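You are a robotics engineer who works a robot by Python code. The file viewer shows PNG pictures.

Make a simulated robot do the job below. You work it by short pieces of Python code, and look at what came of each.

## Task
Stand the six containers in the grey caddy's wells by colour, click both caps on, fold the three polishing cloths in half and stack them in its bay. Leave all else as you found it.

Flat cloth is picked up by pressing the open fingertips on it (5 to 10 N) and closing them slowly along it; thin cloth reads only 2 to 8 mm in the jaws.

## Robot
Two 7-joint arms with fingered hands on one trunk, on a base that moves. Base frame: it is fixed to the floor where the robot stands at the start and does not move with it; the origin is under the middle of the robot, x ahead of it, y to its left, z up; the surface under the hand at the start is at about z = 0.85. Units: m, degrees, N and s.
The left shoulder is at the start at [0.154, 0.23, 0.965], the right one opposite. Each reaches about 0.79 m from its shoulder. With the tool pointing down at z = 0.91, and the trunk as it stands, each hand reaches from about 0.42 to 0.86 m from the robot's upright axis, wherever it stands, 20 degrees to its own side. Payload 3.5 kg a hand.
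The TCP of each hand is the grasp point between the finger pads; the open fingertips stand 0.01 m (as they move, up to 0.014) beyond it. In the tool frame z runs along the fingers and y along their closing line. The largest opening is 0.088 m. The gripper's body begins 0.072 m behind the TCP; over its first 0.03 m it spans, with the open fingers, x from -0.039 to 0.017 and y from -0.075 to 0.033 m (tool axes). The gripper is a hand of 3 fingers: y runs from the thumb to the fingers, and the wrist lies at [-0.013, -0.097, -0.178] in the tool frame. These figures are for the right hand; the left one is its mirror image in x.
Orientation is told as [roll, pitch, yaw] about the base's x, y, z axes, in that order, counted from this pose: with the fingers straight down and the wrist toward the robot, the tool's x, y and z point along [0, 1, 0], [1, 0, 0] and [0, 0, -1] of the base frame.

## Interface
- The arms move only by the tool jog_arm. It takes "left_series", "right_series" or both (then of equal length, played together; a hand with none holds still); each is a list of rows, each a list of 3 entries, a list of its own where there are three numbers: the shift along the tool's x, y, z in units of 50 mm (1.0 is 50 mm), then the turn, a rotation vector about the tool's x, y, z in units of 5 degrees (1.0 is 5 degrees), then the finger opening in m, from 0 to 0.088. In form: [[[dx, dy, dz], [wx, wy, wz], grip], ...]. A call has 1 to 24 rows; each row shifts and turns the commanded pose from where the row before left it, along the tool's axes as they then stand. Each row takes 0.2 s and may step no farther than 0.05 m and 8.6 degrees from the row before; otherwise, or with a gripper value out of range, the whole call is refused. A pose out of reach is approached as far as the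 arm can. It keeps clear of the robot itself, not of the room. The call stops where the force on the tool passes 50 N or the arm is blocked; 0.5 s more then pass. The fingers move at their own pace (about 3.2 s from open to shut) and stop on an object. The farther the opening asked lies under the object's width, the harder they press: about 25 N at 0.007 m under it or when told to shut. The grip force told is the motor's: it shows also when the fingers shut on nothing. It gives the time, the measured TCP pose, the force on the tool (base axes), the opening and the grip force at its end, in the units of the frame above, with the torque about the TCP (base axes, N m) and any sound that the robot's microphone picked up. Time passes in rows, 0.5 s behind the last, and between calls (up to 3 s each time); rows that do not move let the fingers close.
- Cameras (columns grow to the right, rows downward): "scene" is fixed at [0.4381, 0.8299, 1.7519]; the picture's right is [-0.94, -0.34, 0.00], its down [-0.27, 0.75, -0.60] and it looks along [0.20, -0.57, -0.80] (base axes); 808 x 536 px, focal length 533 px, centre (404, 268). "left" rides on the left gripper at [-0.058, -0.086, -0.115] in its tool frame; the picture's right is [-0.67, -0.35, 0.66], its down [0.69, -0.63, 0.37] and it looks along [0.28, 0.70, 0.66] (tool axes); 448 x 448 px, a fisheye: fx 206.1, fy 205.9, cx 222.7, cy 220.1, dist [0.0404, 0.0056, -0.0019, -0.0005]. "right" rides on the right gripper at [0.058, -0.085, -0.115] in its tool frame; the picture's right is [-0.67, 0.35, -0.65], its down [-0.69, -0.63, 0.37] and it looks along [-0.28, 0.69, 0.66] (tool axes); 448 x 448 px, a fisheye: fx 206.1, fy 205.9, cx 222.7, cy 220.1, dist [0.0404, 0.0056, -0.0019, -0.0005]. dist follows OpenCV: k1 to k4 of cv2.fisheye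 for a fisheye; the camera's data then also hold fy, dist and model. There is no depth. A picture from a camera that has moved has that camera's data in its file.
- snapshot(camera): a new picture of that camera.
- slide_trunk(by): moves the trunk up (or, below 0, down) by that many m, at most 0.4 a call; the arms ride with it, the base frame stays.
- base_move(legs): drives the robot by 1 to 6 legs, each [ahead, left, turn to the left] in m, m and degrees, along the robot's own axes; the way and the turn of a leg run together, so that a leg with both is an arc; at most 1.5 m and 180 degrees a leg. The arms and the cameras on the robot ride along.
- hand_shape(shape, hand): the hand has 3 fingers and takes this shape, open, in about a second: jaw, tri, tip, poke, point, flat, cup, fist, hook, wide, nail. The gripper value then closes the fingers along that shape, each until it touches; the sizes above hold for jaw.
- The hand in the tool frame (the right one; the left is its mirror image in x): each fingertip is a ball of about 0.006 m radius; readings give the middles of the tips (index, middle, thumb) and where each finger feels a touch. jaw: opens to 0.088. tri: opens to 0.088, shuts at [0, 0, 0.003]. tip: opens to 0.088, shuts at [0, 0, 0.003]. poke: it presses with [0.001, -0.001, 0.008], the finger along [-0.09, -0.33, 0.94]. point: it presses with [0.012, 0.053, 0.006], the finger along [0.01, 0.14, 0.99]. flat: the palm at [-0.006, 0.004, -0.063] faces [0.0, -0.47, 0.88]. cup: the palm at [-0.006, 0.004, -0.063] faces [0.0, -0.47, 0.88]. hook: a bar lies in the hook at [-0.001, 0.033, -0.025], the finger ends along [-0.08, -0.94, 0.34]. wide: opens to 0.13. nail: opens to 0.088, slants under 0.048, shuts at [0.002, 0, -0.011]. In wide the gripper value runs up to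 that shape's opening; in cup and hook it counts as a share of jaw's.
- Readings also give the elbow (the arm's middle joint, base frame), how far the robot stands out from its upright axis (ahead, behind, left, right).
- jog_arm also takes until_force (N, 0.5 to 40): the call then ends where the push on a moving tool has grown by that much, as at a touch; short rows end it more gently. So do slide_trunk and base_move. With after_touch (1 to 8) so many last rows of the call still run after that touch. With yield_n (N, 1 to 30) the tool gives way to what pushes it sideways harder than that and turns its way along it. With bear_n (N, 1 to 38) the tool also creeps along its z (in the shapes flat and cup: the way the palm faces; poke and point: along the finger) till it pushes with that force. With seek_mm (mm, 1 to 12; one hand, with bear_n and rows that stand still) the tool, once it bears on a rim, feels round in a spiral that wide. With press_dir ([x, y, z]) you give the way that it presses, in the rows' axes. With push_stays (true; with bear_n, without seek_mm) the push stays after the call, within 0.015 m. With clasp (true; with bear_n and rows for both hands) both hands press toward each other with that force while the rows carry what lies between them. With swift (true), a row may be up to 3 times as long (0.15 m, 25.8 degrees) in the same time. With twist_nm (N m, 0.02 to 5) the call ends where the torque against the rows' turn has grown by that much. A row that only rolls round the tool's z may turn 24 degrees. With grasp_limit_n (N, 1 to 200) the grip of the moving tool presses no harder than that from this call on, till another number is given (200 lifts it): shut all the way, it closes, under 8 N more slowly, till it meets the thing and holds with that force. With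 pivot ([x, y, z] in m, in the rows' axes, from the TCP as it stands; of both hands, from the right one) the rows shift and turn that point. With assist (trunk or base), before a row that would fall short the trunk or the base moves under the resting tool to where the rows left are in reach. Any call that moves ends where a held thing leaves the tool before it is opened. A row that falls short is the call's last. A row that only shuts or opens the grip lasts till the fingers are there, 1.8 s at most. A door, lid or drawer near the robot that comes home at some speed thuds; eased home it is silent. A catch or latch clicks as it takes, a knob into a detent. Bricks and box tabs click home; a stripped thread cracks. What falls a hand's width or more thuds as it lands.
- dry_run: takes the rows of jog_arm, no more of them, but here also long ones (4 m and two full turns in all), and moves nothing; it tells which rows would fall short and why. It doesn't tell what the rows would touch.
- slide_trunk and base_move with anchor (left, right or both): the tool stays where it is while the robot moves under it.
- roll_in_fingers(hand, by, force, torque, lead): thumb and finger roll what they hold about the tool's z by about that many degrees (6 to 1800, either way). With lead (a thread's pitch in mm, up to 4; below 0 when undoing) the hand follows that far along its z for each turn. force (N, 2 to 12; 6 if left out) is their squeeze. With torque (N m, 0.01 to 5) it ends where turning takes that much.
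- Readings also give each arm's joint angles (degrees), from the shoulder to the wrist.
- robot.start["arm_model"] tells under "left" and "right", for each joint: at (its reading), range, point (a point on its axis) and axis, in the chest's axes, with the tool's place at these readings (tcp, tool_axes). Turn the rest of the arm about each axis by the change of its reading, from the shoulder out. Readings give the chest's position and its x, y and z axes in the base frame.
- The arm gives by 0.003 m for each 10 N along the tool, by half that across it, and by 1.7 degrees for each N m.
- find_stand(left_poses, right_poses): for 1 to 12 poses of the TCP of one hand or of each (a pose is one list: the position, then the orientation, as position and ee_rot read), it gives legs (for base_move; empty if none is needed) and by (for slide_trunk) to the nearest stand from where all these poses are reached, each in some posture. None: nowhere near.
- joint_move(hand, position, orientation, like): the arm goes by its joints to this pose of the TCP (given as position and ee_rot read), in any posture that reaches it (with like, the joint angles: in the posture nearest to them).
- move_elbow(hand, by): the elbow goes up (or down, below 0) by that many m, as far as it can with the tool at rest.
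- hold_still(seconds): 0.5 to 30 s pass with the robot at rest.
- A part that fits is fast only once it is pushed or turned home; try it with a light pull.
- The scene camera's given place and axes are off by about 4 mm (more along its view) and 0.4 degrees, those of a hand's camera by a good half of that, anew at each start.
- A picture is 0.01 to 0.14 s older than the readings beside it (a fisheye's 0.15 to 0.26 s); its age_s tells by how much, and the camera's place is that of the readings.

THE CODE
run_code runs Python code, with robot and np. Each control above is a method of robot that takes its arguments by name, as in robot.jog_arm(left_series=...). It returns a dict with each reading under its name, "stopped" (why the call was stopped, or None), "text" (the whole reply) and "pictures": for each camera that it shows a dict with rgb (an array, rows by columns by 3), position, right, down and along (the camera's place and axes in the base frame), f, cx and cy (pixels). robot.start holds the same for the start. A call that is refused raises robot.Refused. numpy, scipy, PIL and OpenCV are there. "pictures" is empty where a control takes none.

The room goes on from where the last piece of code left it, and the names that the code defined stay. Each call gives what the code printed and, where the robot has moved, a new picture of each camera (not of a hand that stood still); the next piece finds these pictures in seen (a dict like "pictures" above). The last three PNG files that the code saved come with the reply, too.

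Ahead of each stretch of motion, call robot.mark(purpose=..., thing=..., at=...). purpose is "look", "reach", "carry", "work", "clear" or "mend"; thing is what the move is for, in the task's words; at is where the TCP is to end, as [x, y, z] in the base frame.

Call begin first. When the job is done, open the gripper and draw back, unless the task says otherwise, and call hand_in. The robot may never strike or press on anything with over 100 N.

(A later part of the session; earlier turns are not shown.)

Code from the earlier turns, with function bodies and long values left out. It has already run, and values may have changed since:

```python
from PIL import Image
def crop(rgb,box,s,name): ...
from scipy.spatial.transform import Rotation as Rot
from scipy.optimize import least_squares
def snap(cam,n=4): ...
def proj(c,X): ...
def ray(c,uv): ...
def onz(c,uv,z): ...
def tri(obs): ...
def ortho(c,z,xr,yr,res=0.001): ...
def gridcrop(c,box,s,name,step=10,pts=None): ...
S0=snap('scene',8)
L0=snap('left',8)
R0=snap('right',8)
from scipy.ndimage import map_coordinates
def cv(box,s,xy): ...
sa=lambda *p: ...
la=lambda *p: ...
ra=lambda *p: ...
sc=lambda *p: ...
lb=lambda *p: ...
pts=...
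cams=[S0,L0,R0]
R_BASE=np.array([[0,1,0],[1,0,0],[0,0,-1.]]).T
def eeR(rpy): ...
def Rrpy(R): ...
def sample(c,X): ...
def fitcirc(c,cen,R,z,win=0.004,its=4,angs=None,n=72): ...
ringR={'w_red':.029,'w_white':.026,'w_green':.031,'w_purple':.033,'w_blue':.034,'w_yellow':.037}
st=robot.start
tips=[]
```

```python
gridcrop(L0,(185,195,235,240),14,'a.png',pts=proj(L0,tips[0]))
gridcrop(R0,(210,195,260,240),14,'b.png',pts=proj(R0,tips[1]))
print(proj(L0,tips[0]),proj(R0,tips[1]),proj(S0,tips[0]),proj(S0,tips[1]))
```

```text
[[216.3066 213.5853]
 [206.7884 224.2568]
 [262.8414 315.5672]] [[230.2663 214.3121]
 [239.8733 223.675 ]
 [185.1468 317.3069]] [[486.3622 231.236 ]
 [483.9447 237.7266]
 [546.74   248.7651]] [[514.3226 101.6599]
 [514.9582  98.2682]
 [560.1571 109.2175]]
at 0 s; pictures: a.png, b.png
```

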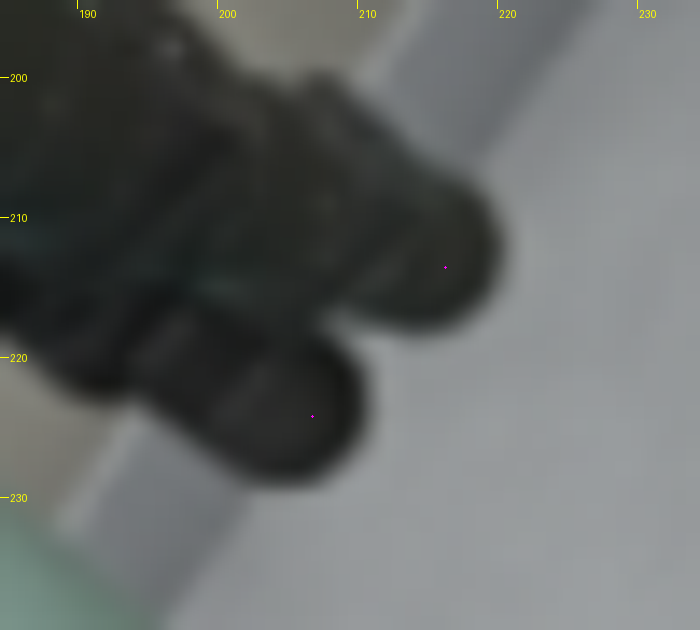

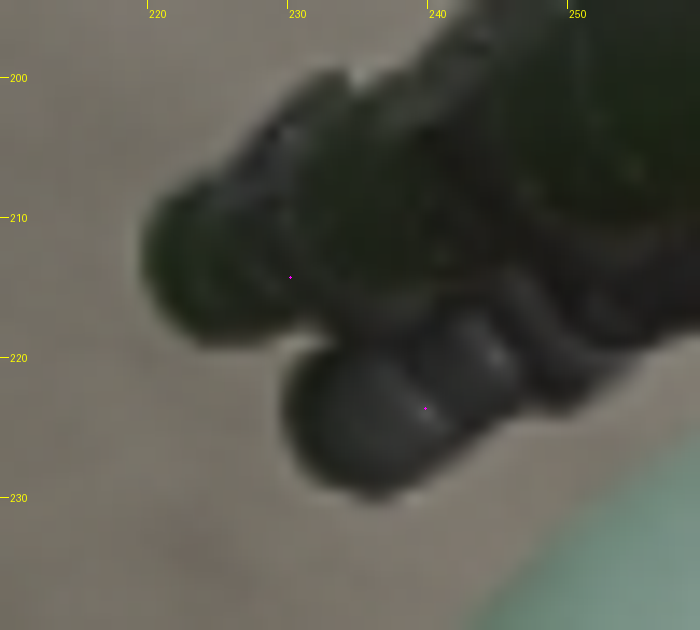

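```python
DELTA={'scene':np.zeros(6),'left':np.zeros(6),'right':np.zeros(6)}
def corr(c,name,d=None):
    d=DELTA[name] if d is None else d
    c0=c.get('raw',c)
    M=np.stack([c0['right'],c0['down'],c0['along']],1)
    U,_,Vt=np.linalg.svd(M);M=U@Vt
    M2=M@Rot.from_rotvec(d[3:]).as_matrix()
    o=dict(c0);o['raw']=c0;o['position']=c0['position']+M@d[:3];o['right'],o['down'],o['along']=M2.T
    return o
OBS=[] # (camname, cam, pointname or fixed xyz, uv, sigma)
for k,v in pts.items():
    for n,c,p in zip(('scene','left','right'),cams,v):
        if p is not None: OBS.append((n,c,k,np.array(p),0.25 if k.startswith('w_') else 0.5))
OBS+= [('left',L0,tips[0][0],np.array([214.4,212.4]),.7),('left',L0,tips[0][1],np.array([204.7,223.4]),.7),
('right',R0,tips[1][0],np.array([225.6,213.4]),.7),('right',R0,tips[1][1],np.array([235.7,224.3]),.7),
('scene',S0,tips[0][2],np.array([546.3,247.5]),1),('scene',S0,tips[0][1],np.array([482.6,236]),1),
('scene',S0,tips[1][2],np.array([559.8,106.8]),1),('scene',S0,tips[1][0],np.array([513,98.8]),1)]
PT={}
ZFIX={}
def BA(verbose=True):
    names=sorted({o[2] for o in OBS if isinstance(o[2],str)})
    names=[k for k in names if sum(1 for o in OBS if isinstance(o[2],str) and o[2]==k)>1]
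    X0=[PT[k] if k in PT else tri([(corr(o[1],o[0]),o[3]) for o in OBS if isinstance(o[2],str) and o[2]==k])[0] for k in names]
    idx={k:i for i,k in enumerate(names)}
    sig=np.r_[[.003,.003,.006],[np.radians(.3)]*3,([.002]*3+[np.radians(.25)]*3)*2]
    views={}
    for o in OBS:
        if isinstance(o[2],str) and o[2] not in idx: continue
        views.setdefault(id(o[1]),[]).append(o)
    vk=list(views); nv=len(vk)
    def f(p):
        D={'scene':p[:6],'left':p[6:12],'right':p[12:18]};V=p[18:18+6*nv].reshape(nv,6);X=p[18+6*nv:].reshape(-1,3);r=[p[:18]/sig,(V/np.r_[[.0005]*3,[.0012]*3]).ravel()]
        for j,key in enumerate(vk):
            os_=views[key];n=os_[0][0]
            c=corr(os_[0][1],n,D[n]+(V[j] if n!='scene' else 0))
            Q=np.array([X[idx[o[2]]] if isinstance(o[2],str) else o[2] for o in os_])
            r.append(((proj(c,Q)-np.array([o[3] for o in os_]))/np.array([[o[4]] for o in os_])).ravel())
        zw=np.array([X[idx[k],2] for k in names if k.startswith('w_')]);r.append((zw-zw.mean())/.0002)
        zc=np.array([X[idx[k],2] for k in names if k in('gFR','gFL','bFR','tFL')]);r.append((zc-zc.mean())/.0007)
        r.append(np.array([(X[idx[k],2]-z)/.0007 for k,z in ZFIX.items()]))
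        return np.concatenate(r)
    s=least_squares(f,np.r_[DELTA['scene'],DELTA['left'],DELTA['right'],np.zeros(6*nv),np.ravel(X0)],x_scale=0.001,loss='soft_l1',f_scale=2)
    DELTA['scene'],DELTA['left'],DELTA['right']=s.x[:6],s.x[6:12],s.x[12:18]
    X=s.x[18+6*nv:].reshape(-1,3);C=np.sqrt(np.diag(np.linalg.inv(s.jac.T@s.jac)))[18+6*nv:].reshape(-1,3)
    for k in names:
        PT[k]=X[idx[k]]
        if verbose: print(k,PT[k],C[idx[k]])
    print('rms',np.sqrt(np.mean(s.fun**2)),'max',abs(s.fun).max())
    for n in DELTA: print(n,DELTA[n][:3],np.degrees(DELTA[n][3:]))
BA()
```

```text
bFR [0.6103 0.0935 0.8542] [0.0014 0.001  0.0017]
bluecap [ 0.715  -0.1399  0.8839] [0.002  0.0013 0.0019]
bnoz [0.588  0.5696 0.9759] [0.0015 0.0021 0.0018]
cFR [0.873  0.0179 0.8761] [0.0026 0.0014 0.0021]
cNLtop [0.5663 0.5069 0.892 ] [0.0015 0.002  0.002 ]
cNR [ 0.6964 -0.0226  0.8799] [0.0018 0.0011 0.0018]
gFL [0.6252 0.0514 0.854 ] [0.0014 0.001  0.0017]
gFR [ 0.6779 -0.1924  0.8542] [0.0018 0.0014 0.0017]
gnoz [ 0.7853 -0.1138  0.9664] [0.0021 0.0012 0.0016]
redtop [ 0.7749 -0.0443  0.9601] [0.002  0.0011 0.0016]
tFL [0.4904 0.6236 0.8543] [0.0015 0.0025 0.0017]
w_blue [0.7759 0.2084 0.879 ] [0.0019 0.001  0.0016]
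w_green [0.795  0.1311 0.8791] [0.0019 0.0009 0.0016]
w_purple [0.7117 0.1105 0.879 ] [0.0016 0.0008 0.0016]
w_red [0.814  0.0538 0.879 ] [0.002  0.0009 0.0016]
w_white [0.7309 0.0331 0.879 ] [0.0016 0.0008 0.0016]
w_yellow [0.6928 0.1879 0.879 ] [0.0015 0.0009 0.0016]
whitetop [ 0.7084 -0.0632  0.9453] [0.0017 0.001  0.0015]
ytop [0.6842 0.6317 0.9083] [0.002  0.0026 0.0023]
rms 0.39841428185621414 max 1.4194926276609054
scene [ 0.0009 -0.0011  0.0079] [-0.2149  0.133   0.0479]
left [0.0009 0.0007 0.0012] [-0.0746  0.1975  0.008 ]
right [ 0.0028  0.0006 -0.0002] [ 0.143   0.3087 -0.0939]
at 0 s; pictures: none, as the robot has not moved
```

```python
Sc,Lc,Rc=corr(S0,'scene'),corr(L0,'left'),corr(R0,'right')
for k in ringR:
    print(k,[ (np.round(fitcirc(c,PT[k],ringR[k]-0.0075,0.879,win=0.003)[1],4)) for c in (Sc,Lc,Rc)])
print('yellow top',fitcirc(Sc,PT['ytop'],0.028,PT['ytop'][2]))
print('blue can rim',fitcirc(Sc,PT['bnoz'],0.026,0.95))
print('blue cap',fitcirc(Rc,PT['bluecap'],0.024,PT['bluecap'][2]),fitcirc(Lc,PT['bluecap'],0.024,PT['bluecap'][2]))
print('purple',tri([(Sc,sa(322,328)),(Lc,la(521,291)),(Rc,ra(880,492))]))
print('gcap',tri([(Sc,sa(248,212)),(Lc,la(561,225))]))
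def circ(x,y,z,r,n=40):
    a=np.linspace(0,2*np.pi,n,endpoint=False);return np.stack([x+r*np.cos(a),y+r*np.sin(a),np.full(n,z)],1)
OB={'blue':(.588,.5696,[(.85,.026),(.95,.026),(.976,.006)]),'yellow':(.6842,.6317,[(.85,.028),(.9083,.028)]),
'green':(.7853,-.1138,[(.85,.0225),(.94,.0225),(.9664,.006)]),'red':(.7749,-.0443,[(.85,.0195),(.925,.0195),(.94,.011),(.96,.011)]),
'white':(.7084,-.0632,[(.85,.0165),(.912,.0165),(.925,.011),(.9453,.011)]),'purple':(.840,-.045,[(.85,.024),(.905,.024)]),
'bcap':(.715,-.1399,[(.85,.026),(.884,.026)]),'gcap':(.9,-.125,[(.85,.0225),(.884,.0225)])}
def allpts(): return np.concatenate([circ(x,y,z,r) for x,y,l in OB.values() for z,r in l])
gridcrop(Sc,(335,115,450,200),9,'a.png',pts=proj(Sc,allpts()))
gridcrop(Rc,(130,95,230,205),9,'b.png',pts=proj(Rc,allpts()))
gridcrop(Lc,(135,275,205,335),13,'c.png',pts=proj(Lc,allpts()))
```

```text
w_red [np.float64(0.0212), np.float64(0.0237), np.float64(0.0216)]
w_white [np.float64(0.0174), np.float64(0.017), np.float64(0.0176)]
w_green [np.float64(0.023), np.float64(0.022), np.float64(0.0245)]
w_purple [np.float64(0.0244), np.float64(0.0235), np.float64(0.0256)]
w_blue [np.float64(0.0262), np.float64(0.0259), np.float64(0.0277)]
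w_yellow [np.float64(0.0293), np.float64(0.0289), np.float64(0.0293)]
yellow top (array([0.6839, 0.6316]), np.float64(0.02831617198743503), np.float64(0.00017500084028142758))
blue can rim (array([0.5885, 0.5685]), np.float64(0.026307203993898028), np.float64(0.0002468601425303762))
blue cap (array([ 0.7155, -0.1404]), np.float64(0.026043752625300138), np.float64(0.00023891253899733546)) (array([ 0.7155, -0.1398]), np.float64(0.02630067197214708), np.float64(0.0004413617884115196))
purple (array([ 0.8438, -0.0476,  0.9079]), [array([0.6, 0.5]), array([-0.7, -0.1]), array([0.4, 0.4])])
gcap (array([ 0.9065, -0.1234,  0.8791]), [array([-0.1,  0.9]), array([ 0. , -0.7])])
at 0 s; pictures: a.png, b.png, c.png
```

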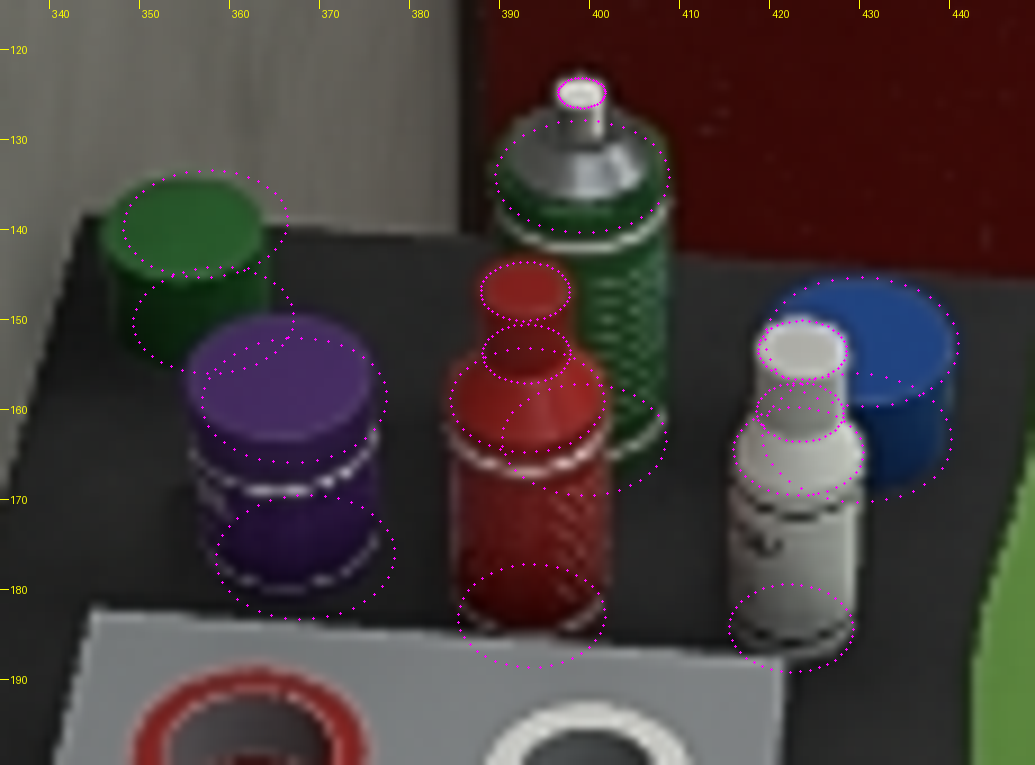

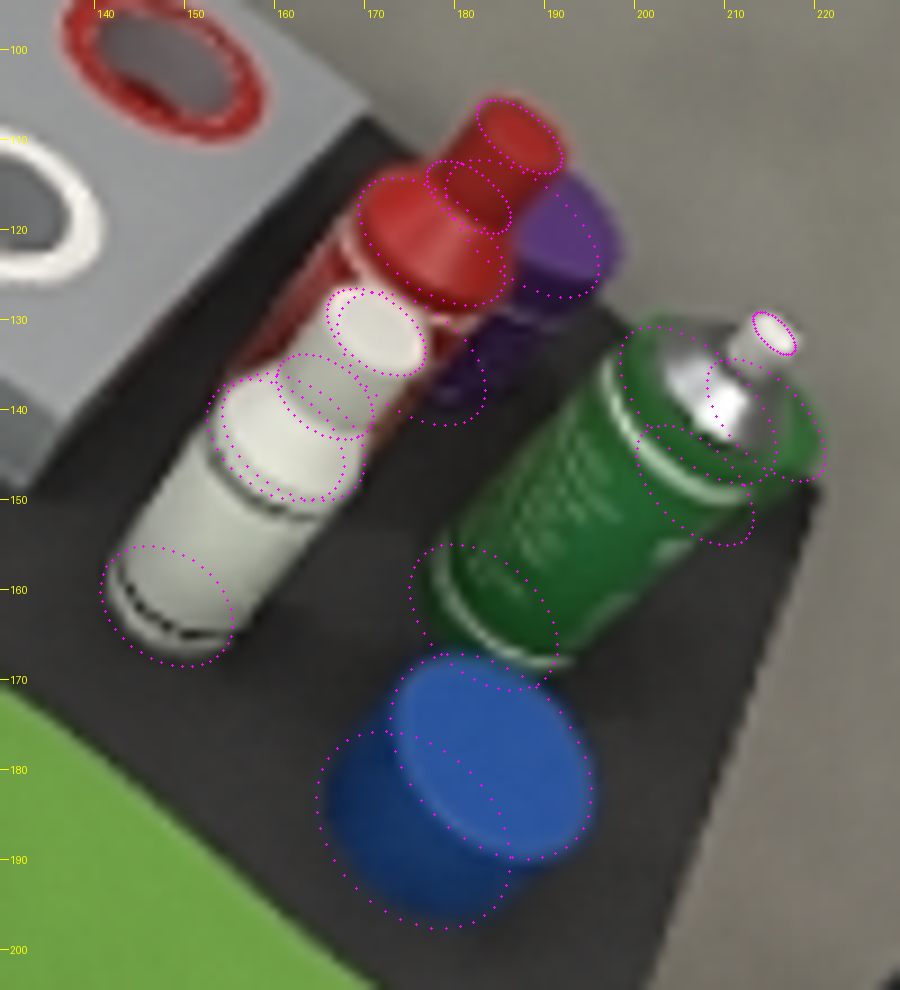

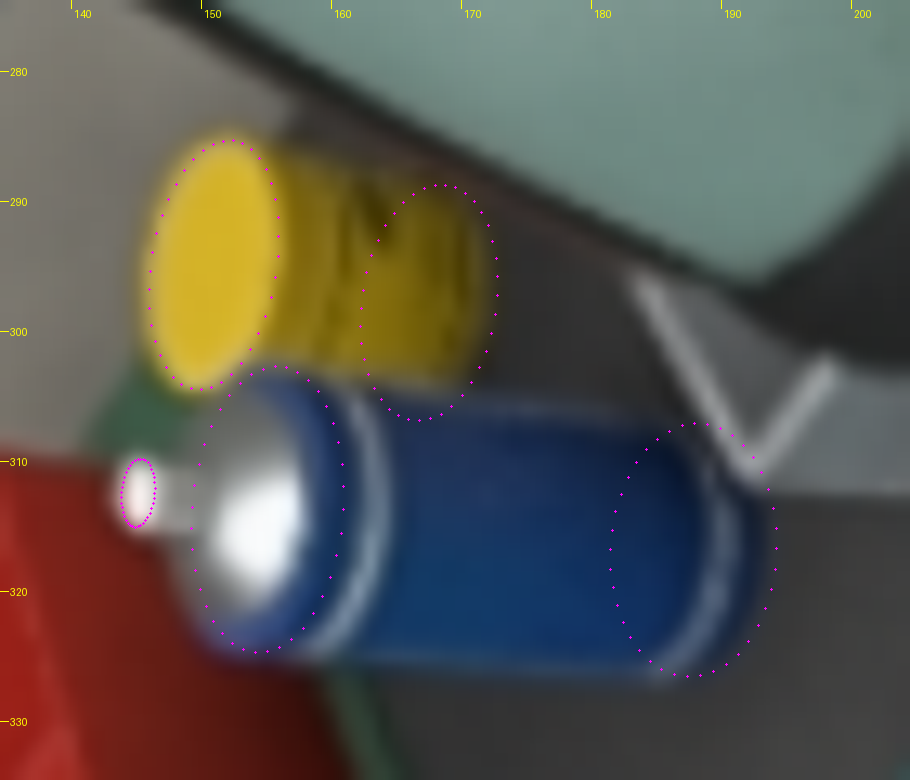

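```python
gridcrop(S0,(560,130,808,536),2.6,'a.png',step=20)
im=Image.fromarray((255*(R0['rgb']/255.)**0.6).astype(np.uint8)).resize((1120,1120),Image.BICUBIC);im.save('b.png')
im=Image.fromarray((255*(L0['rgb']/255.)**0.6).astype(np.uint8)).resize((1120,1120),Image.BICUBIC);im.save('c.png')
TH=np.degrees(np.arctan2(*( (PT['w_red']-PT['w_blue']+PT['w_white']-PT['w_yellow'])[:2]*[1,-1])));print(TH)
Av=np.array([np.cos(np.radians(TH)),np.sin(np.radians(TH)),0]);Lv=np.array([-Av[1],Av[0],0])
def T2B(a,l,z): return a*Av+l*Lv+np.array([0,0,z])
def B2T(X): X=np.array(X,float);return np.array([X@Av,X@Lv,X[2]])
for k in PT: print(k,B2T(PT[k]))
for uv in[(244,509),(343,138),(563,155),(598,530)]: print('table',B2T(onz(Sc,uv,.852)))
rp=[[.7084,-.0632,.935,0,0,TH],[.7749,-.0443,.95,0,0,TH],[.8438,-.0476,.895,0,0,TH],[.903,-.122,.87,0,0,TH],[*PT['w_blue'][:2],1.02,0,0,TH],[*PT['w_red'][:2],1.02,0,0,TH]]
lp=[[.588,.5696,.94,0,0,TH+20],[.6842,.6317,.895,0,0,TH+20],[*PT['w_blue'][:2],1.02,0,0,TH],[*PT['w_yellow'][:2],.9,0,0,TH]]
print(robot.find_stand(right_poses=rp));print(robot.find_stand(left_poses=lp));print(robot.find_stand(left_poses=lp,right_poses=rp))
```

```text
13.840435489420052
bFR [ 0.6149 -0.0552  0.8542]
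bluecap [ 0.6608 -0.3069  0.8839]
bnoz [0.7072 0.4124 0.9759]
cFR [ 0.8519 -0.1914  0.8761]
cNLtop [0.6712 0.3567 0.892 ]
cNR [ 0.6708 -0.1885  0.8799]
gFL [ 0.6193 -0.0996  0.854 ]
gFR [ 0.6122 -0.349   0.8542]
gnoz [ 0.7353 -0.2983  0.9664]
redtop [ 0.7418 -0.2284  0.9601]
tFL [0.6253 0.4881 0.8543]
w_blue [0.8033 0.0168 0.879 ]
w_green [ 0.8033 -0.0629  0.8791]
w_purple [ 0.7175 -0.063   0.879 ]
w_red [ 0.8033 -0.1425  0.879 ]
w_white [ 0.7176 -0.1427  0.879 ]
w_yellow [0.7176 0.0167 0.879 ]
whitetop [ 0.6727 -0.2308  0.9453]
ytop [0.8154 0.4497 0.9083]
table [0.8922 0.5204 0.852 ]
table [ 0.8897 -0.3764  0.852 ]
table [ 0.3312 -0.3687  0.852 ]
table [0.3439 0.4944 0.852 ]
{'stopped': None, 'text': 'legs: [[0.225, 0.075, 0.0], [0.0, 0.0, 15.0]]\nby: 0.1', 'legs': [[0.225, 0.075, 0.0], [0.0, 0.0, 15.0]], 'by': 0.1, 'pictures': {}}
{'stopped': None, 'text': 'legs: [[0.075, 0.075, 0.0], [0.0, 0.0, -15.0]]\nby: 0.0', 'legs': [[0.075, 0.075, 0.0], [0.0, 0.0, -15.0]], 'by': 0.0, 'pictures': {}}
{'stopped': None, 'text': 'legs: [[0.225, 0.075, 0.0], [0.0, 0.0, 15.0]]\nby: 0.1', 'legs': [[0.225, 0.075, 0.0], [0.0, 0.0, 15.0]], 'by': 0.1, 'pictures': {}}
at 0 s; pictures: scene, a.png, b.png, c.png
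```

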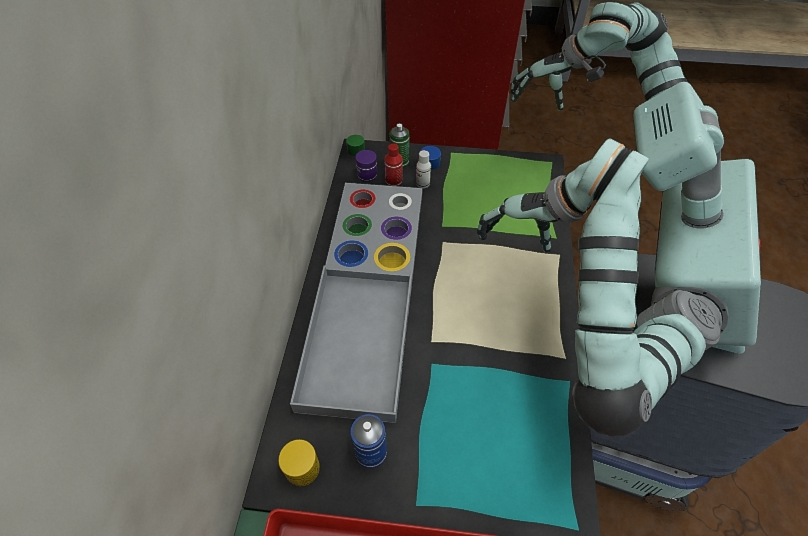

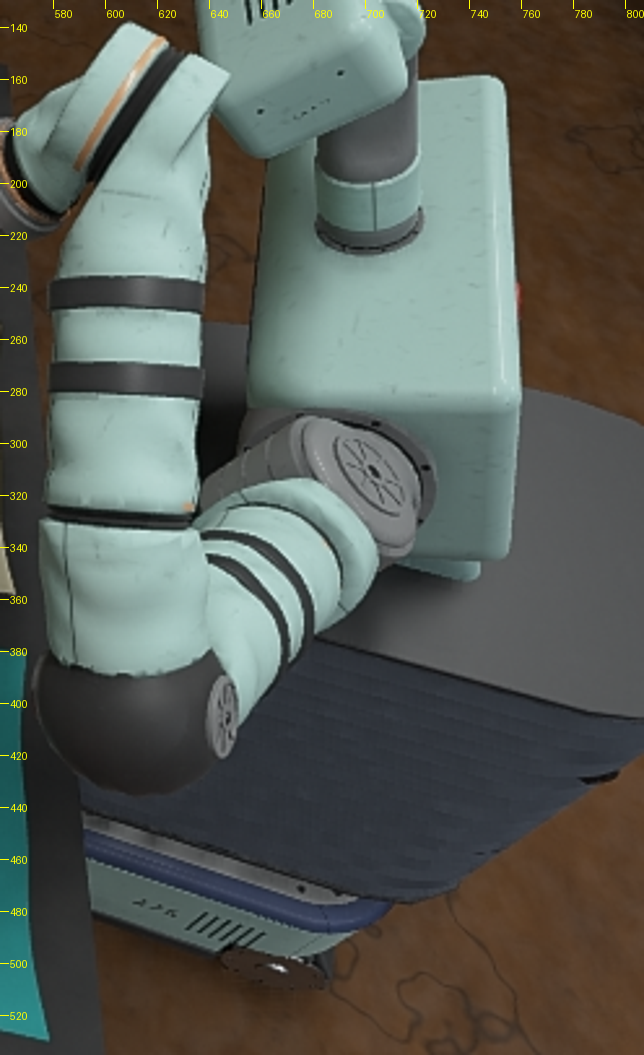

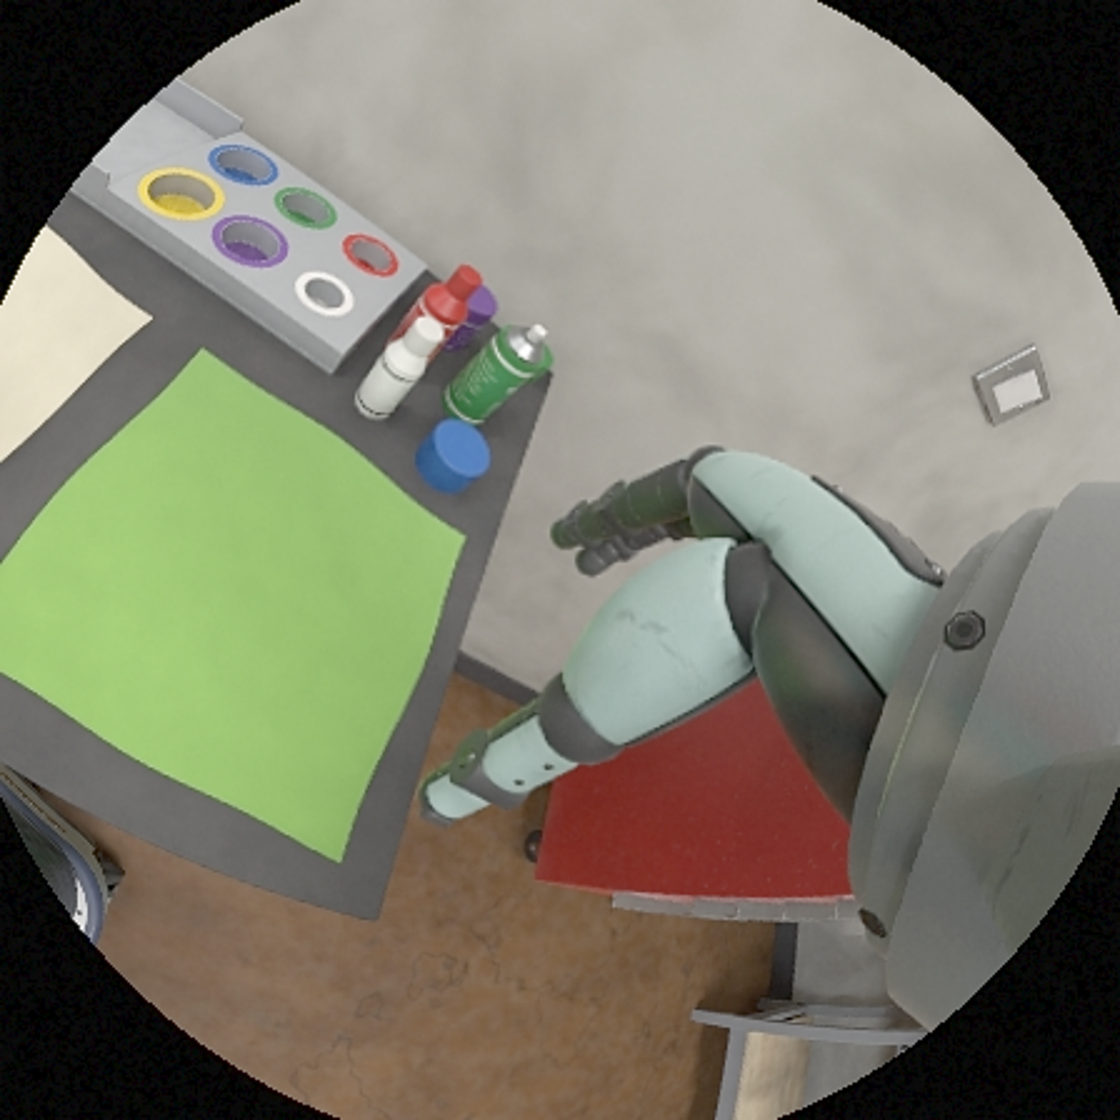

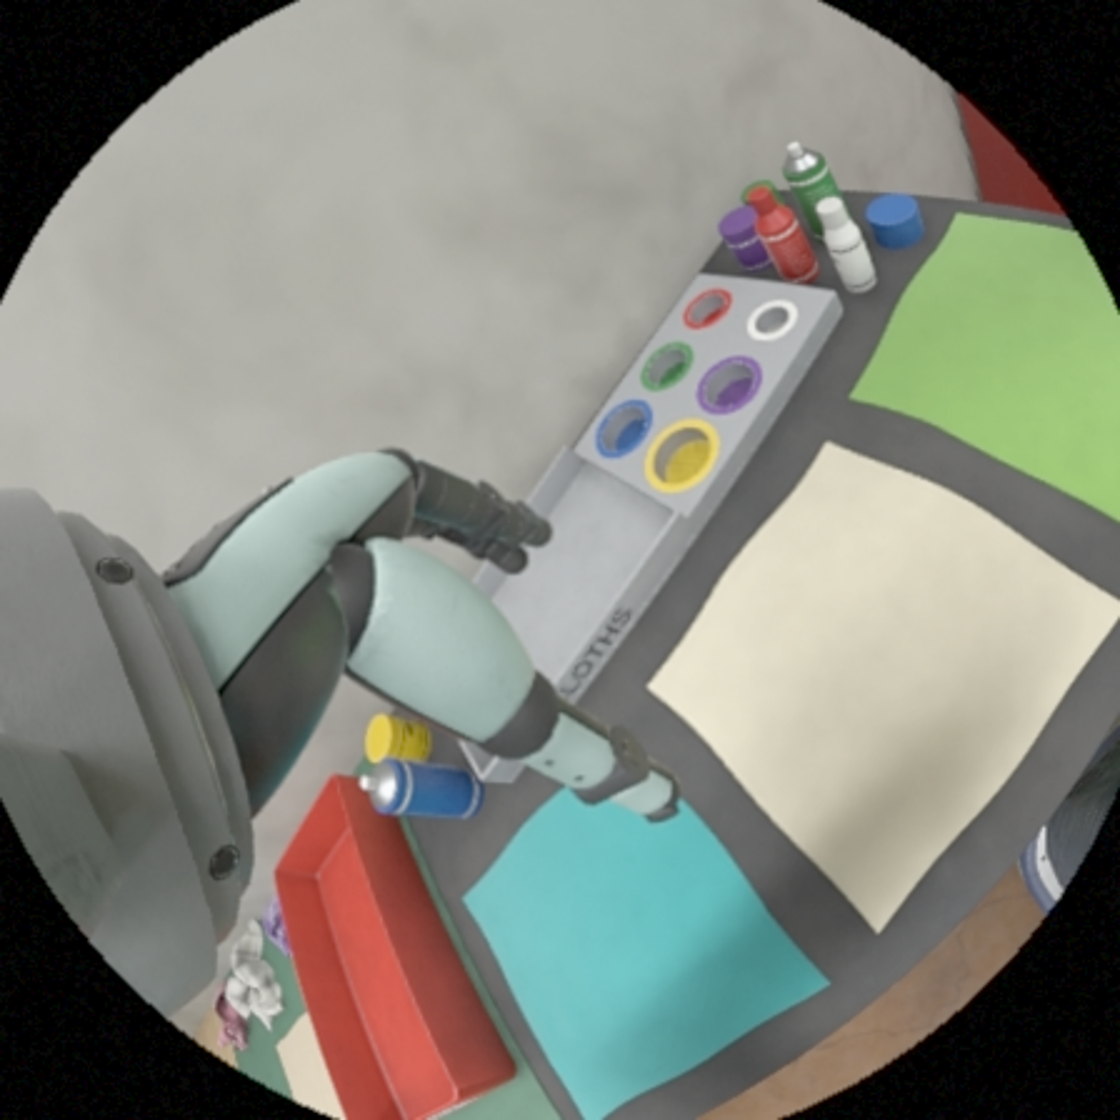

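```python
AM=robot.start['arm_model']; ST=dict(robot.start)
def FK(h,q,full=False):
    m=AM[h];R=np.eye(3);t=np.zeros(3);P=[]
    for i in range(7):
        p=np.array(m['point'][i]);a=np.array(m['axis'][i]);a=a/np.linalg.norm(a)
        P.append(R@p+t)
        Ri=Rot.from_rotvec(a*np.radians(q[i]-m['at'][i])).as_matrix()
        t=R@(p-Ri@p)+t;R=R@Ri
    o=(R@np.array(m['tcp'])+t,R@np.array(m['tool_axes']).T)
    return (*o,P) if full else o
def IK(h,pos,R,q0=None,st=None):
    st=st or ST
    C=np.array(st['chest axes']).T;p=C.T@(np.array(pos)-st['chest position']);Rt=C.T@R
    q0=np.array(st[h+'_joint angles'] if q0 is None else q0,float);rg=np.array(AM[h]['range'])
    def f(q):
        a,b=FK(h,q);return np.r_[(a-p)*1000,np.degrees(Rot.from_matrix(b@Rt.T).as_rotvec())*3,(q-q0)*0.005]
    s=least_squares(f,np.clip(q0,rg[:,0]+2.1,rg[:,1]-2.1),bounds=(rg[:,0]+2,rg[:,1]-2))
    return s.x,np.linalg.norm(s.fun[:6])
def equiv(stand,a,l,z,yaw):
    # pose in table frame, robot at stand (a,l,heading rel. table) -> same pose relative to the present stand
    sa_,sl,sh=stand;c,s=np.cos(np.radians(sh)),np.sin(np.radians(sh));d=np.array([a-sa_,l-sl]);loc=np.array([c*d[0]+s*d[1],-s*d[0]+c*d[1]])
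    x,y,hd=ST['robot x, y, heading'];c,s=np.cos(np.radians(hd)),np.sin(np.radians(hd))
    return np.array([x+c*loc[0]-s*loc[1],y+s*loc[0]+c*loc[1],z]),yaw-sh+hd
def rowsfrom(p0,R0_,poses,grips):
    rows=[];p=np.array(p0,float);R=R0_
    for (p1,R1),g in zip(poses,grips):
        rows.append([(R.T@(p1-p)/0.05).tolist(),(np.degrees(Rot.from_matrix(R.T@R1).as_rotvec())/5).tolist(),float(g)]);p=np.array(p1);R=R1
    return rows
def dry(h,poses):
    rows=rowsfrom(ST[h+'_position'],eeR(ST[h+'_ee_rot']),poses,[0.08]*len(poses))
    return robot.dry_run(**{h+'_series':rows})
for stand in[(0.05,-0.03,0),(0.05,0.03,0),(0.08,0.05,0)]:
    print('stand',stand)
    for h,n,a,l,z,yaw in[('right','gcap',.848,-.335,.872,0),('right','gcapup',.848,-.335,.98,0),('right','purple',.808,-.248,.895,0),('right','wred',.803,-.1425,1.0,0),('right','wblue',.803,.017,1.02,15),('left','wblue',.803,.017,1.0,-15),('left','yel',.8154,.45,.895,10),('left','yelup',.8154,.45,.97,10)]:
        p,y=equiv(stand,a,l,z,yaw);q,e=IK(h,p,eeR([0,0,y]));print(h,n,q.round(),round(e,1),dry(h,[(p,eeR([0,0,y]))])['text'][:300])
```

```text
stand (0.05, -0.03, 0)
right gcap [ 128.   59. -111.   54.  -90.   55. -170.] 12.1 right hand would fall short: row 1 (row 1: joint 7 at its end (1 is at the shoulder); short by 0.031 m and 0.0 degrees; another posture of the arm reaches the last pose; with assist the robot looks for a place from which the rows are in reach)
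right fingertips at the last pose, as now bent (base fra
right gcapup [ 140.   59. -115.   53.  -90.   61. -170.] 30.4 right hand would fall short: row 1 (row 1: joint 7 at its end (1 is at the shoulder); short by 0.089 m and 0.0 degrees; another posture of the arm reaches the last pose; with assist the robot looks for a place from which the rows are in reach)
right fingertips at the last pose, as now bent (base fra
right purple [ 114.   57.  -69.   66. -130.   85. -168.] 0.0 every row is in reach
right fingertips at the last pose, as now bent (base frame): [[0.812, -0.209, 0.895], [0.813, -0.223, 0.893], [0.713, -0.215, 0.895]]
right wred [ 136.   42.  -86.   47. -118.   90. -170.] 0.0 every row is in reach
right fingertips at the last pose, as now bent (base frame): [[0.806, -0.104, 1.0], [0.807, -0.118, 0.999], [0.707, -0.109, 1.001]]
right wblue [ 145.   22. -103.   33.  -90.   73. -170.] 24.1 right hand would fall short: row 1 (row 1: joint 7 at its end (1 is at the shoulder); short by 0.053 m and 2.0 degrees; no clear posture reaches the last pose from here; it does with the base 0.1 m ahead and 0.0 to the left; it does with the tool turned by [26.0, -15.0, 0.0] degrees about the base a
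left wblue [131.  33. -69.  38. 109. -92.  48.] 0.0 every row is in reach
left fingertips at the last pose, as now bent (base frame): [[0.803, 0.033, 1.0], [0.807, 0.046, 0.999], [0.708, 0.063, 1.001]]
left yel [112.  65. -70.  29. 110. -77.  21.] 0.0 every row is in reach
left fingertips at the last pose, as now bent (base frame): [[0.817, 0.487, 0.895], [0.815, 0.501, 0.894], [0.718, 0.474, 0.896]]
left yelup [125.  58. -87.  11. 125. -82.  14.] 7.8 left hand would fall short: row 1 (row 1: the arm is stretched; short by 0.015 m and 0.0 degrees; no clear posture reaches the last pose from here; it does with the base 0.1 m ahead and 0.0 to the left; it does with the tool turned by [25.0, -17.0, 0.0] degrees about the base axes; with assist the r
stand (0.05, 0.03, 0)
right gcap [ 128.   64. -112.   55.  -90.   51. -170.] 24.3 right hand would fall short: row 1 (row 1: joint 7 at its end (1 is at the shoulder); short by 0.08 m and 0.0 degrees; another posture of the arm reaches the last pose; with assist the robot looks for a place from which the rows are in reach)
right fingertips at the last pose, as now bent (base fram
right gcapup [ 140.   65. -118.   54.  -90.   57. -170.] 42.0 right hand would fall short: row 1 (row 1: joint 7 at its end (1 is at the shoulder); short by 0.13 m and 0.0 degrees; no clear posture reaches the last pose from here; it does with the base 0.1 m ahead and 0.0 to the left; it does with the tool turned by [0.0, -30.0, 0.0] degrees about the base axe
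right purple [ 122.   65.  -87.   65. -112.   72. -170.] 0.0 every row is in reach
right fingertips at the last pose, as now bent (base frame): [[0.812, -0.269, 0.894], [0.813, -0.283, 0.893], [0.713, -0.275, 0.895]]
right wred [ 145.   49. -112.   52.  -91.   75. -170.] 0.5 every row is in reach
right fingertips at the last pose, as now bent (base frame): [[0.806, -0.164, 1.0], [0.807, -0.178, 0.999], [0.707, -0.169, 1.001]]
right wblue [ 145.   32. -105.   44.  -90.   72. -170.] 19.4 right hand would fall short: row 1 (row 1: joint 7 at its end (1 is at the shoulder); short by 0.044 m and 2.0 degrees; no clear posture reaches the last pose from here; it does with the base 0.1 m ahead and 0.0 to the left; it does with the tool turned by [4.0, -14.0, 0.0] degrees about the base ax
left wblue [138.  15. -83.  11. 122. -87.  38.] 1.2 every row is in reach
left fingertips at the last pose, as now bent (base frame): [[0.803, -0.027, 1.0], [0.807, -0.014, 0.999], [0.708, 0.003, 1.001]]
left yel [110.  68. -66.  48. 103. -80.  39.] 0.0 every row is in reach
left fingertips at the last pose, as now bent (base frame): [[0.817, 0.427, 0.895], [0.816, 0.441, 0.894], [0.719, 0.414, 0.896]]
left yelup [122.  62. -70.  32. 108. -88.  33.] 0.0 every row is in reach
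left fingertips at the last pose, as now bent (base frame): [[0.817, 0.427, 0.97], [0.815, 0.441, 0.969], [0.719, 0.414, 0.971]]
stand (0.08, 0.05, 0)
right gcap [ 131.   71. -115.   63.  -90.   50. -170.] 19.5 right hand would fall short: row 1 (row 1: joint 7 at its end (1 is at the shoulder); short by 0.065 m and 0.0 degrees; another posture of the arm reaches the last pose; with assist the robot looks for a place from which the rows are in reach)
right fingertips at the last pose, as now bent (base fra
right gcapup [ 144.   70. -121.   62.  -90.   57. -170.] 37.5 right hand would fall short: row 1 (row 1: joint 7 at its end (1 is at the shoulder); short by 0.121 m and 0.0 degrees; another posture of the arm reaches the last pose; with assist the robot looks for a place from which the rows are in reach)
right fingertips at the last pose, as now bent (base fra
right purple [ 114.   72.  -74.   75. -121.   79. -170.] 0.0 every row is in reach
right fingertips at the last pose, as now bent (base frame): [[0.782, -0.289, 0.894], [0.783, -0.303, 0.893], [0.683, -0.295, 0.895]]
right wred [ 132.   59.  -79.   66. -123.   93. -170.] 0.0 every row is in reach
right fingertips at the last pose, as now bent (base frame): [[0.776, -0.184, 1.0], [0.778, -0.198, 0.999], [0.677, -0.189, 1.001]]
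right wblue [ 148.   38. -105.   53.  -90.   75. -170.] 7.6 right hand would fall short: row 1 (row 1: joint 7 at its end (1 is at the shoulder); short by 0.012 m and 1.0 degrees; another posture of the arm reaches the last pose; with assist the robot looks for a place from which the rows are in reach)
right fingertips at the last pose, as now bent (base fra
left wblue [135.  25. -70.  38. 109. -93.  57.] 0.0 every row is in reach
left fingertips at the last pose, as now bent (base frame): [[0.773, -0.047, 1.0], [0.777, -0.034, 0.999], [0.678, -0.017, 1.001]]
left yel [105.  75. -62.  65. 101. -83.  50.] 0.0 every row is in reach
left fingertips at the last pose, as now bent (base frame): [[0.787, 0.407, 0.895], [0.786, 0.421, 0.894], [0.689, 0.394, 0.896]]
left yelup [115.  71. -62.  55. 105. -94.  48.] 0.0 every row is in reach
left fingertips at the last pose, as now bent (base frame): [[0.787, 0.407, 0.97], [0.785, 0.421, 0.969], [0.689, 0.394, 0.971]]
at 0 s; pictures: scene
```

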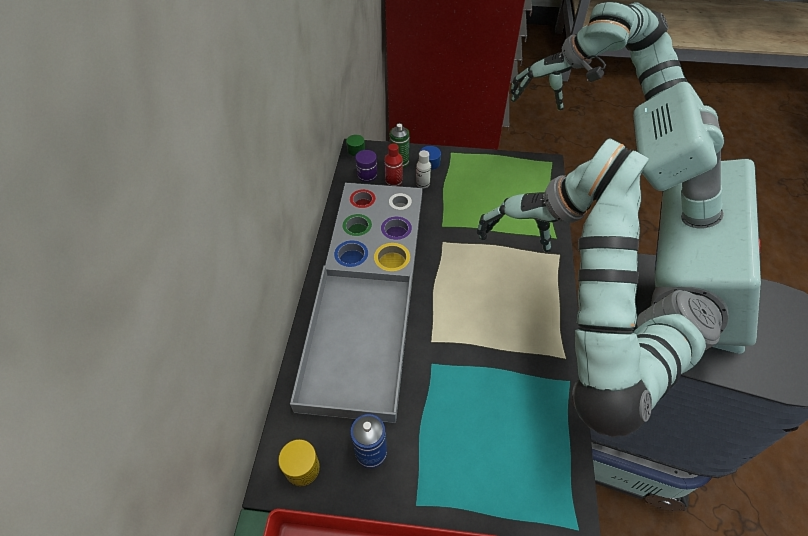

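```python
def scan(h,stand,targets,q0,yaws=(-60,-45,-30,-15,0,15,30,45,60)):
    for n,a,l,z in targets:
        s=n.ljust(8)
        for yaw in yaws:
            p,y=equiv(stand,a,l,z,yaw);q,e=IK(h,p,eeR([0,0,y]),q0)
            s+=(f' {yaw:3d}:X{e:3.0f}    ' if e>.5 else f' {yaw:3d}:{q[3]:3.0f},{q[6]:4.0f}')
        print(s)
RT=[('white',.673,-.231,.935),('red',.742,-.228,.95),('green',.735,-.298,.935),('gcap',.848,-.335,.872),('gcapup',.83,-.3,.98),('purple',.808,-.248,.895),('wred',.803,-.1425,1.0),('wgreen',.803,-.063,1.02),('wblue',.803,.017,1.02),('wpurp',.7175,-.063,.9)]
for stand in[(0.06,0.0,0),(0.06,-0.08,0)]:
  for q0 in (ST['right_joint angles'],[120,60,-65,70,50,-90,20]):
    print(stand,q0);scan('right',stand,RT,q0)
p=ST['right_position'];print(IK('right',p,eeR([0,0,0]),[139,83,-64,116,50,-120,20]))
```

```text
(0.06, 0.0, 0) [139.3, 83.1, -64.5, 116.3, -125.1, 122.0, -156.5]
white    -60: 95,-121 -45:101,-127 -30:105,-134 -15:107,-143   0:107,-154  15:105,-169  30:X 20      45:X 52      60:X 84    
red      -60: 72,-129 -45: 79,-135 -30: 84,-142 -15: 87,-151   0: 87,-164  15:X  4      30:X 35      45:X 67      60:X 97    
green    -60: 79,-130 -45: 85,-136 -30: 88,-144 -15: 89,-155   0: 88,-169  15:X 16      30:X 48      45:X 79      60:X108    
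gcap     -60: 24,-142 -45: 41,-146 -30: 48,-155 -15: 50,-169   0:X 15      15:X 42      30:X 70      45:X 98      60:X124    
gcapup   -60:X  3     -45: 35,-156 -30: 44,-163 -15: 47,-170   0:X 20      15:X 47      30:X 76      45:X106      60:X134    
purple   -60: 51,-131 -45: 61,-136 -30: 67,-144 -15: 70,-155   0: 70,-169  15:X 16      30:X 45      45:X 75      60:X103    
wred     -60:X  6     -45: 34,-149 -30: 47,-153 -15: 53,-161   0: 55,-170  15:X 17      30:X 45      45:X 74      60:X104    
wgreen   -60:X 28     -45:X 14     -30:X  2     -15: 34,-164   0: 40,-170  15:X 16      30:X 40      45:X 68      60:X 98    
wblue    -60:X 51     -45:X 36     -30:X 23     -15:X 12       0:X  7      15:X 17      30:X 37      45:X 63      60:X 91    
wpurp    -60: 66,-116 -45: 75,-120 -30: 82,-126 -15: 87,-133   0: 90,-143  15: 91,-156  30: 89,-170  45:X 21      60:X 52    
(0.06, 0.0, 0) [120, 60, -65, 70, 50, -90, 20]
white    -60: 94,  83 -45:101, 137 -30:105, 122 -15:107, 103   0:107,  83  15:105,  62  30:101,  40  45: 95,  22  60: 88,   7
red      -60: 71,  96 -45: 78,  83 -30: 84, 111 -15: 87,  93   0: 87,  73  15: 84,  53  30: 79,  34  45: 72,  17  60: 63,   4
green    -60: 78,  88 -45: 84,  75 -30: 88, 104 -15: 89,  84   0: 88,  64  15: 85,  43  30: 79,  24  45: 71,   9  60: 61,  -3
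gcap     -60: 24, 100 -45: 41,  91 -30: 48,  75 -15: 50,  57   0: 47,  36  15: 39,  14  30: 11, -16  45:X 15      60:X 31    
gcapup   -60:X  3     -45: 34,  93 -30: 43,  79 -15: 46,  62   0: 44,  44  15: 37,  24  30:X  1      45:X 14      60:X 29    
purple   -60: 50, 120 -45: 61, 115 -30: 67,  98 -15: 70,  80   0: 69,  60  15: 66,  39  30: 59,  19  45: 48,   2  60: 30, -16
wred     -60:X  6     -45: 33, 114 -30: 46, 102 -15: 53,  86   0: 55,  68  15: 53,  50  30: 47,  31  45: 36,  12  60:X  4    
wgreen   -60:X 28     -45:X 14     -30:X  2     -15: 33,  83   0: 40,  69  15: 40,  51  30: 34,  32  45:X  1      60:X 12    
wblue    -60:X 51     -45:X 36     -30:X 23     -15:X 12       0:X  5      15:X  3      30:X  5      45:X 12      60:X 22    
wpurp    -60: 65, 154 -45: 75, 143 -30: 82, 131 -15: 87, 116   0: 90,  98  15: 91,  78  30: 89,  58  45: 84,  37  60: 78,  18
(0.06, -0.08, 0) [139.3, 83.1, -64.5, 116.3, -125.1, 122.0, -156.5]
white    -60: 89,-117 -45: 96,-122 -30:101,-129 -15:104,-137   0:105,-147  15:104,-160  30:102,-170  45:X 33      60:X 65    
red      -60: 65,-127 -45: 73,-131 -30: 80,-137 -15: 84,-146   0: 85,-157  15: 84,-170  30:X 19      45:X 50      60:X 81    
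green    -60: 76,-126 -45: 83,-131 -30: 88,-139 -15: 90,-148   0: 90,-160  15: 88,-170  30:X 29      45:X 60      60:X 91    
gcap     -60: 20,-139 -45: 42,-140 -30: 51,-148 -15: 54,-160   0: 54,-170  15:X 26      30:X 54      45:X 83      60:X110    
gcapup   -60:X  7     -45: 30,-152 -30: 43,-158 -15: 48,-168   0:X  7      15:X 32      30:X 61      45:X 90      60:X119    
purple   -60: 42,-130 -45: 55,-133 -30: 63,-140 -15: 68,-149   0: 69,-162  15:X  2      30:X 31      45:X 61      60:X 90    
wred     -60:X 24     -45:X  9     -30: 26,-155 -15: 40,-160   0: 46,-170  15:X 11      30:X 36      45:X 64      60:X 94    
wgreen   -60:X 51     -45:X 36     -30:X 23     -15:X 12       0:X  7      15:X 17      30:X 37      45:X 63      60:X 91    
wblue    -60:X 79     -45:X 63     -30:X 49     -15:X 37       0:X 29      15:X 28      30:X 41      45:X 63      60:X 89    
wpurp    -60: 43,-121 -45: 58,-122 -30: 68,-126 -15: 75,-132   0: 79,-141  15: 81,-152  30: 81,-167  45:X 12      60:X 43    
(0.06, -0.08, 0) [120, 60, -65, 70, 50, -90, 20]
white    -60: 88,  94 -45: 95, 142 -30:101, 130 -15:104, 114   0:105,  95  15:104,  75  30:102,  54  45: 97,  34  60: 91,  17
red      -60: 64, 107 -45: 73, 133 -30: 80, 119 -15: 84, 102   0: 85,  83  15: 84,  64  30: 80,  44  45: 74,  26  60: 66,  10
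green    -60: 75,  96 -45: 83, 130 -30: 88, 114 -15: 90,  96   0: 90,  76  15: 88,  56  30: 84,  36  45: 77,  18  60: 68,   4
gcap     -60: 19, 106 -45: 41, 100 -30: 50,  86 -15: 54,  69   0: 53,  49  15: 48,  28  30: 38,   6  45:X  3      60:X 18    
gcapup   -60:X  7     -45: 30,  99 -30: 43,  88 -15: 48,  72   0: 48,  54  15: 44,  35  30: 33,  14  45:X  5      60:X 20    
purple   -60: 42, 135 -45: 55, 122 -30: 63, 106 -15: 68,  89   0: 69,  70  15: 67,  49  30: 62,  29  45: 53,  10  60: 38,  -8
wred     -60:X 24     -45:X  9     -30: 25,  97 -15: 40,  87   0: 45,  71  15: 45,  54  30: 41,  34  45: 28,  13  60:X  8    
wgreen   -60:X 51     -45:X 36     -30:X 23     -15:X 12       0:X  5      15:X  3      30:X  5      45:X 12      60:X 22    
wblue    -60:X 79     -45:X 63     -30:X 49     -15:X 37       0:X 29      15:X 24      30:X 25      45:X 30      60:X 39    
wpurp    -60: 43, 157 -45: 58, 145 -30: 68, 133 -15: 75, 119   0: 79, 102  15: 81,  83  30: 81,  63  45: 77,  43  60: 71,  23
(array([ 152.908 ,   84.7913,  -82.8062,  116.2167,  135.3215, -110.7004,  100.2691]), np.float64(0.0014112047943170072))
at 0 s; pictures: none, as the robot has not moved
```

```python
for z in (0.1,0.15,0.2,0.25,0.3):
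    print(z,'scene rear-left',onz(Sc,(709,478),z),'side',onz(Sc,(600,453),z),'L corner',onz(Lc,(1022/2.5,860/2.5),z),onz(Lc,(1035/2.5,840/2.5),z),'R',onz(Rc,(102/2.5,895/2.5),z),onz(Rc,(40/2.5,810/2.5),z))
for z in (0.55,0.6,0.65,0.7,0.75):
    print(z,'skirt top',onz(Sc,(808,406),z),onz(Sc,(680,374),z),onz(Sc,(640,254),z),onz(Sc,(808,292),z))
C=np.array(ST['chest position'])
for stand in[(0.06,0.05,0),(0.07,0.06,0)]:
    print(stand);scan('right',stand,RT,ST['right_joint angles'],yaws=(-45,-35,-25,-15,-5,5))
    scan('left',stand,[('yel',.8154,.45,.895),('yelup',.8154,.45,.96),('blue',.707,.412,.99),('wblue',.803,.017,1.0),('wyel',.7176,.017,.9)],ST['left_joint angles'],yaws=(-45,-30,-15,0,15,30))
```

```text
0.1 scene rear-left [-0.266   0.0864  0.1   ] side [0.0499 0.1209 0.1   ] L corner [0.1411 0.1836 0.1   ] [0.1554 0.1443 0.1   ] R [ 0.1615 -0.1764  0.1   ] [ 0.2106 -0.0083  0.1   ]
0.15 scene rear-left [-0.2446  0.1088  0.15  ] side [0.0617 0.1422 0.15  ] L corner [0.1514 0.184  0.15  ] [0.1651 0.1465 0.15  ] R [ 0.1734 -0.1743  0.15  ] [ 0.2202 -0.0141  0.15  ]
0.2 scene rear-left [-0.2232  0.1313  0.2   ] side [0.0735 0.1636 0.2   ] L corner [0.1617 0.1844 0.2   ] [0.1748 0.1487 0.2   ] R [ 0.1853 -0.1723  0.2   ] [ 0.2297 -0.0199  0.2   ]
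0.25 scene rear-left [-0.2017  0.1537  0.25  ] side [0.0854 0.185  0.25  ] L corner [0.1721 0.1848 0.25  ] [0.1844 0.1509 0.25  ] R [ 0.1971 -0.1702  0.25  ] [ 0.2393 -0.0258  0.25  ]
0.3 scene rear-left [-0.1803  0.1761  0.3   ] side [0.0972 0.2063 0.3   ] L corner [0.1824 0.1853 0.3   ] [0.1941 0.1531 0.3   ] R [ 0.209  -0.1682  0.3   ] [ 0.2488 -0.0316  0.3   ]
0.55 skirt top [-0.2908  0.0364  0.55  ] [-0.0034  0.0522  0.55  ] [ 0.1208 -0.3016  0.55  ] [-0.3212 -0.3198  0.55  ]
0.6 skirt top [-0.2603  0.0693  0.6   ] [0.0151 0.0845 0.6   ] [ 0.1341 -0.2546  0.6   ] [-0.2894 -0.272   0.6   ]
0.65 skirt top [-0.2298  0.1023  0.65  ] [0.0336 0.1167 0.65  ] [ 0.1475 -0.2075  0.65  ] [-0.2576 -0.2242  0.65  ]
0.7 skirt top [-0.1993  0.1352  0.7   ] [0.0521 0.149  0.7   ] [ 0.1608 -0.1604  0.7   ] [-0.2258 -0.1764  0.7   ]
0.75 skirt top [-0.1688  0.1681  0.75  ] [0.0706 0.1813 0.75  ] [ 0.1741 -0.1134  0.75  ] [-0.194  -0.1285  0.75  ]
(0.06, 0.05, 0)
white    -45:102,-131 -35:104,-136 -25:106,-141 -15:106,-147  -5:106,-155   5:105,-164
red      -45: 81,-138 -35: 84,-143 -25: 86,-149 -15: 86,-156  -5: 86,-164   5: 85,-170
green    -45: 84,-140 -35: 86,-146 -25: 87,-152 -15: 87,-160  -5: 86,-170   5:X  9    
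gcap     -45: 37,-151 -35: 42,-157 -25: 44,-166 -15:X  2      -5:X 17       5:X 34    
gcapup   -45: 32,-160 -35: 38,-165 -25: 41,-170 -15:X  7      -5:X 22       5:X 39    
purple   -45: 62,-139 -35: 66,-144 -25: 68,-151 -15: 69,-159  -5: 68,-169   5:X  7    
wred     -45: 43,-149 -35: 50,-152 -25: 54,-157 -15: 57,-164  -5: 58,-170   5:X  7    
wgreen   -45:X  3     -35: 30,-156 -25: 39,-159 -15: 45,-164  -5: 47,-170   5:X  4    
wblue    -45:X 22     -35:X 13     -25:X  5     -15: 18,-168  -5: 30,-170   5:X  4    
wpurp    -45: 82,-121 -35: 87,-125 -25: 90,-130 -15: 93,-135  -5: 94,-142   5: 95,-150
yel      -45:X 12     -30: 25, -13 -15: 44,  10   0: 53,  32  15: 57,  53  30: 57,  73
yelup    -45:X 22     -30:X  7     -15: 30,   7   0: 43,  29  15: 48,  50  30: 48,  69
blue     -45: 64,  15 -30: 73,  24 -15: 80,  39   0: 84,  57  15: 87,  77  30: 87,  98
wblue    -45:X  9     -30:X  2     -15: 12,  41   0:X  3      15:X 10      30:X 21    
wyel     -45: 76,  44 -30: 79,  64 -15: 80,  84   0: 78, 103  15: 73, 121  30: 65, 137
(0.07, 0.06, 0)
white    -45:104,-131 -35:107,-136 -25:108,-141 -15:108,-148  -5:108,-155   5:107,-165
red      -45: 84,-138 -35: 87,-143 -25: 88,-149 -15: 89,-156  -5: 89,-164   5: 87,-170
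green    -45: 86,-140 -35: 88,-146 -25: 89,-152 -15: 89,-160  -5: 88,-170   5:X  9    
gcap     -45: 43,-149 -35: 47,-156 -25: 49,-165 -15: 48,-170  -5:X 16       5:X 34    
gcapup   -45: 40,-158 -35: 44,-164 -25: 47,-170 -15:X  6      -5:X 21       5:X 39    
purple   -45: 66,-138 -35: 70,-144 -25: 72,-151 -15: 72,-159  -5: 72,-169   5:X  6    
wred     -45: 50,-147 -35: 55,-151 -25: 59,-156 -15: 62,-163  -5: 62,-170   5:X  5    
wgreen   -45: 29,-152 -35: 40,-153 -25: 47,-156 -15: 51,-162  -5: 54,-169   5:X  1    
wblue    -45:X 14     -35:X  5     -25: 25,-160 -15: 35,-162  -5: 41,-167   5: 43,-170
wpurp    -45: 86,-120 -35: 90,-124 -25: 94,-129 -15: 96,-135  -5: 98,-141   5: 98,-149
yel      -45:X  4     -30: 39,  -5 -15: 52,  15   0: 59,  36  15: 63,  57  30: 63,  77
yelup    -45:X 14     -30: 19, -10 -15: 41,  14   0: 50,  35  15: 55,  55  30: 55,  74
blue     -45: 69,  20 -30: 77,  27 -15: 84,  42   0: 88,  60  15: 90,  81  30: 90, 101
wblue    -45:X  5     -30: 20,  29 -15: 25,  50   0: 12,  61  15:X  8      30:X 19    
wyel     -45: 78,  46 -30: 81,  67 -15: 81,  87   0: 79, 106  15: 74, 123  30: 66, 139
at 0 s; pictures: none, as the robot has not moved
```

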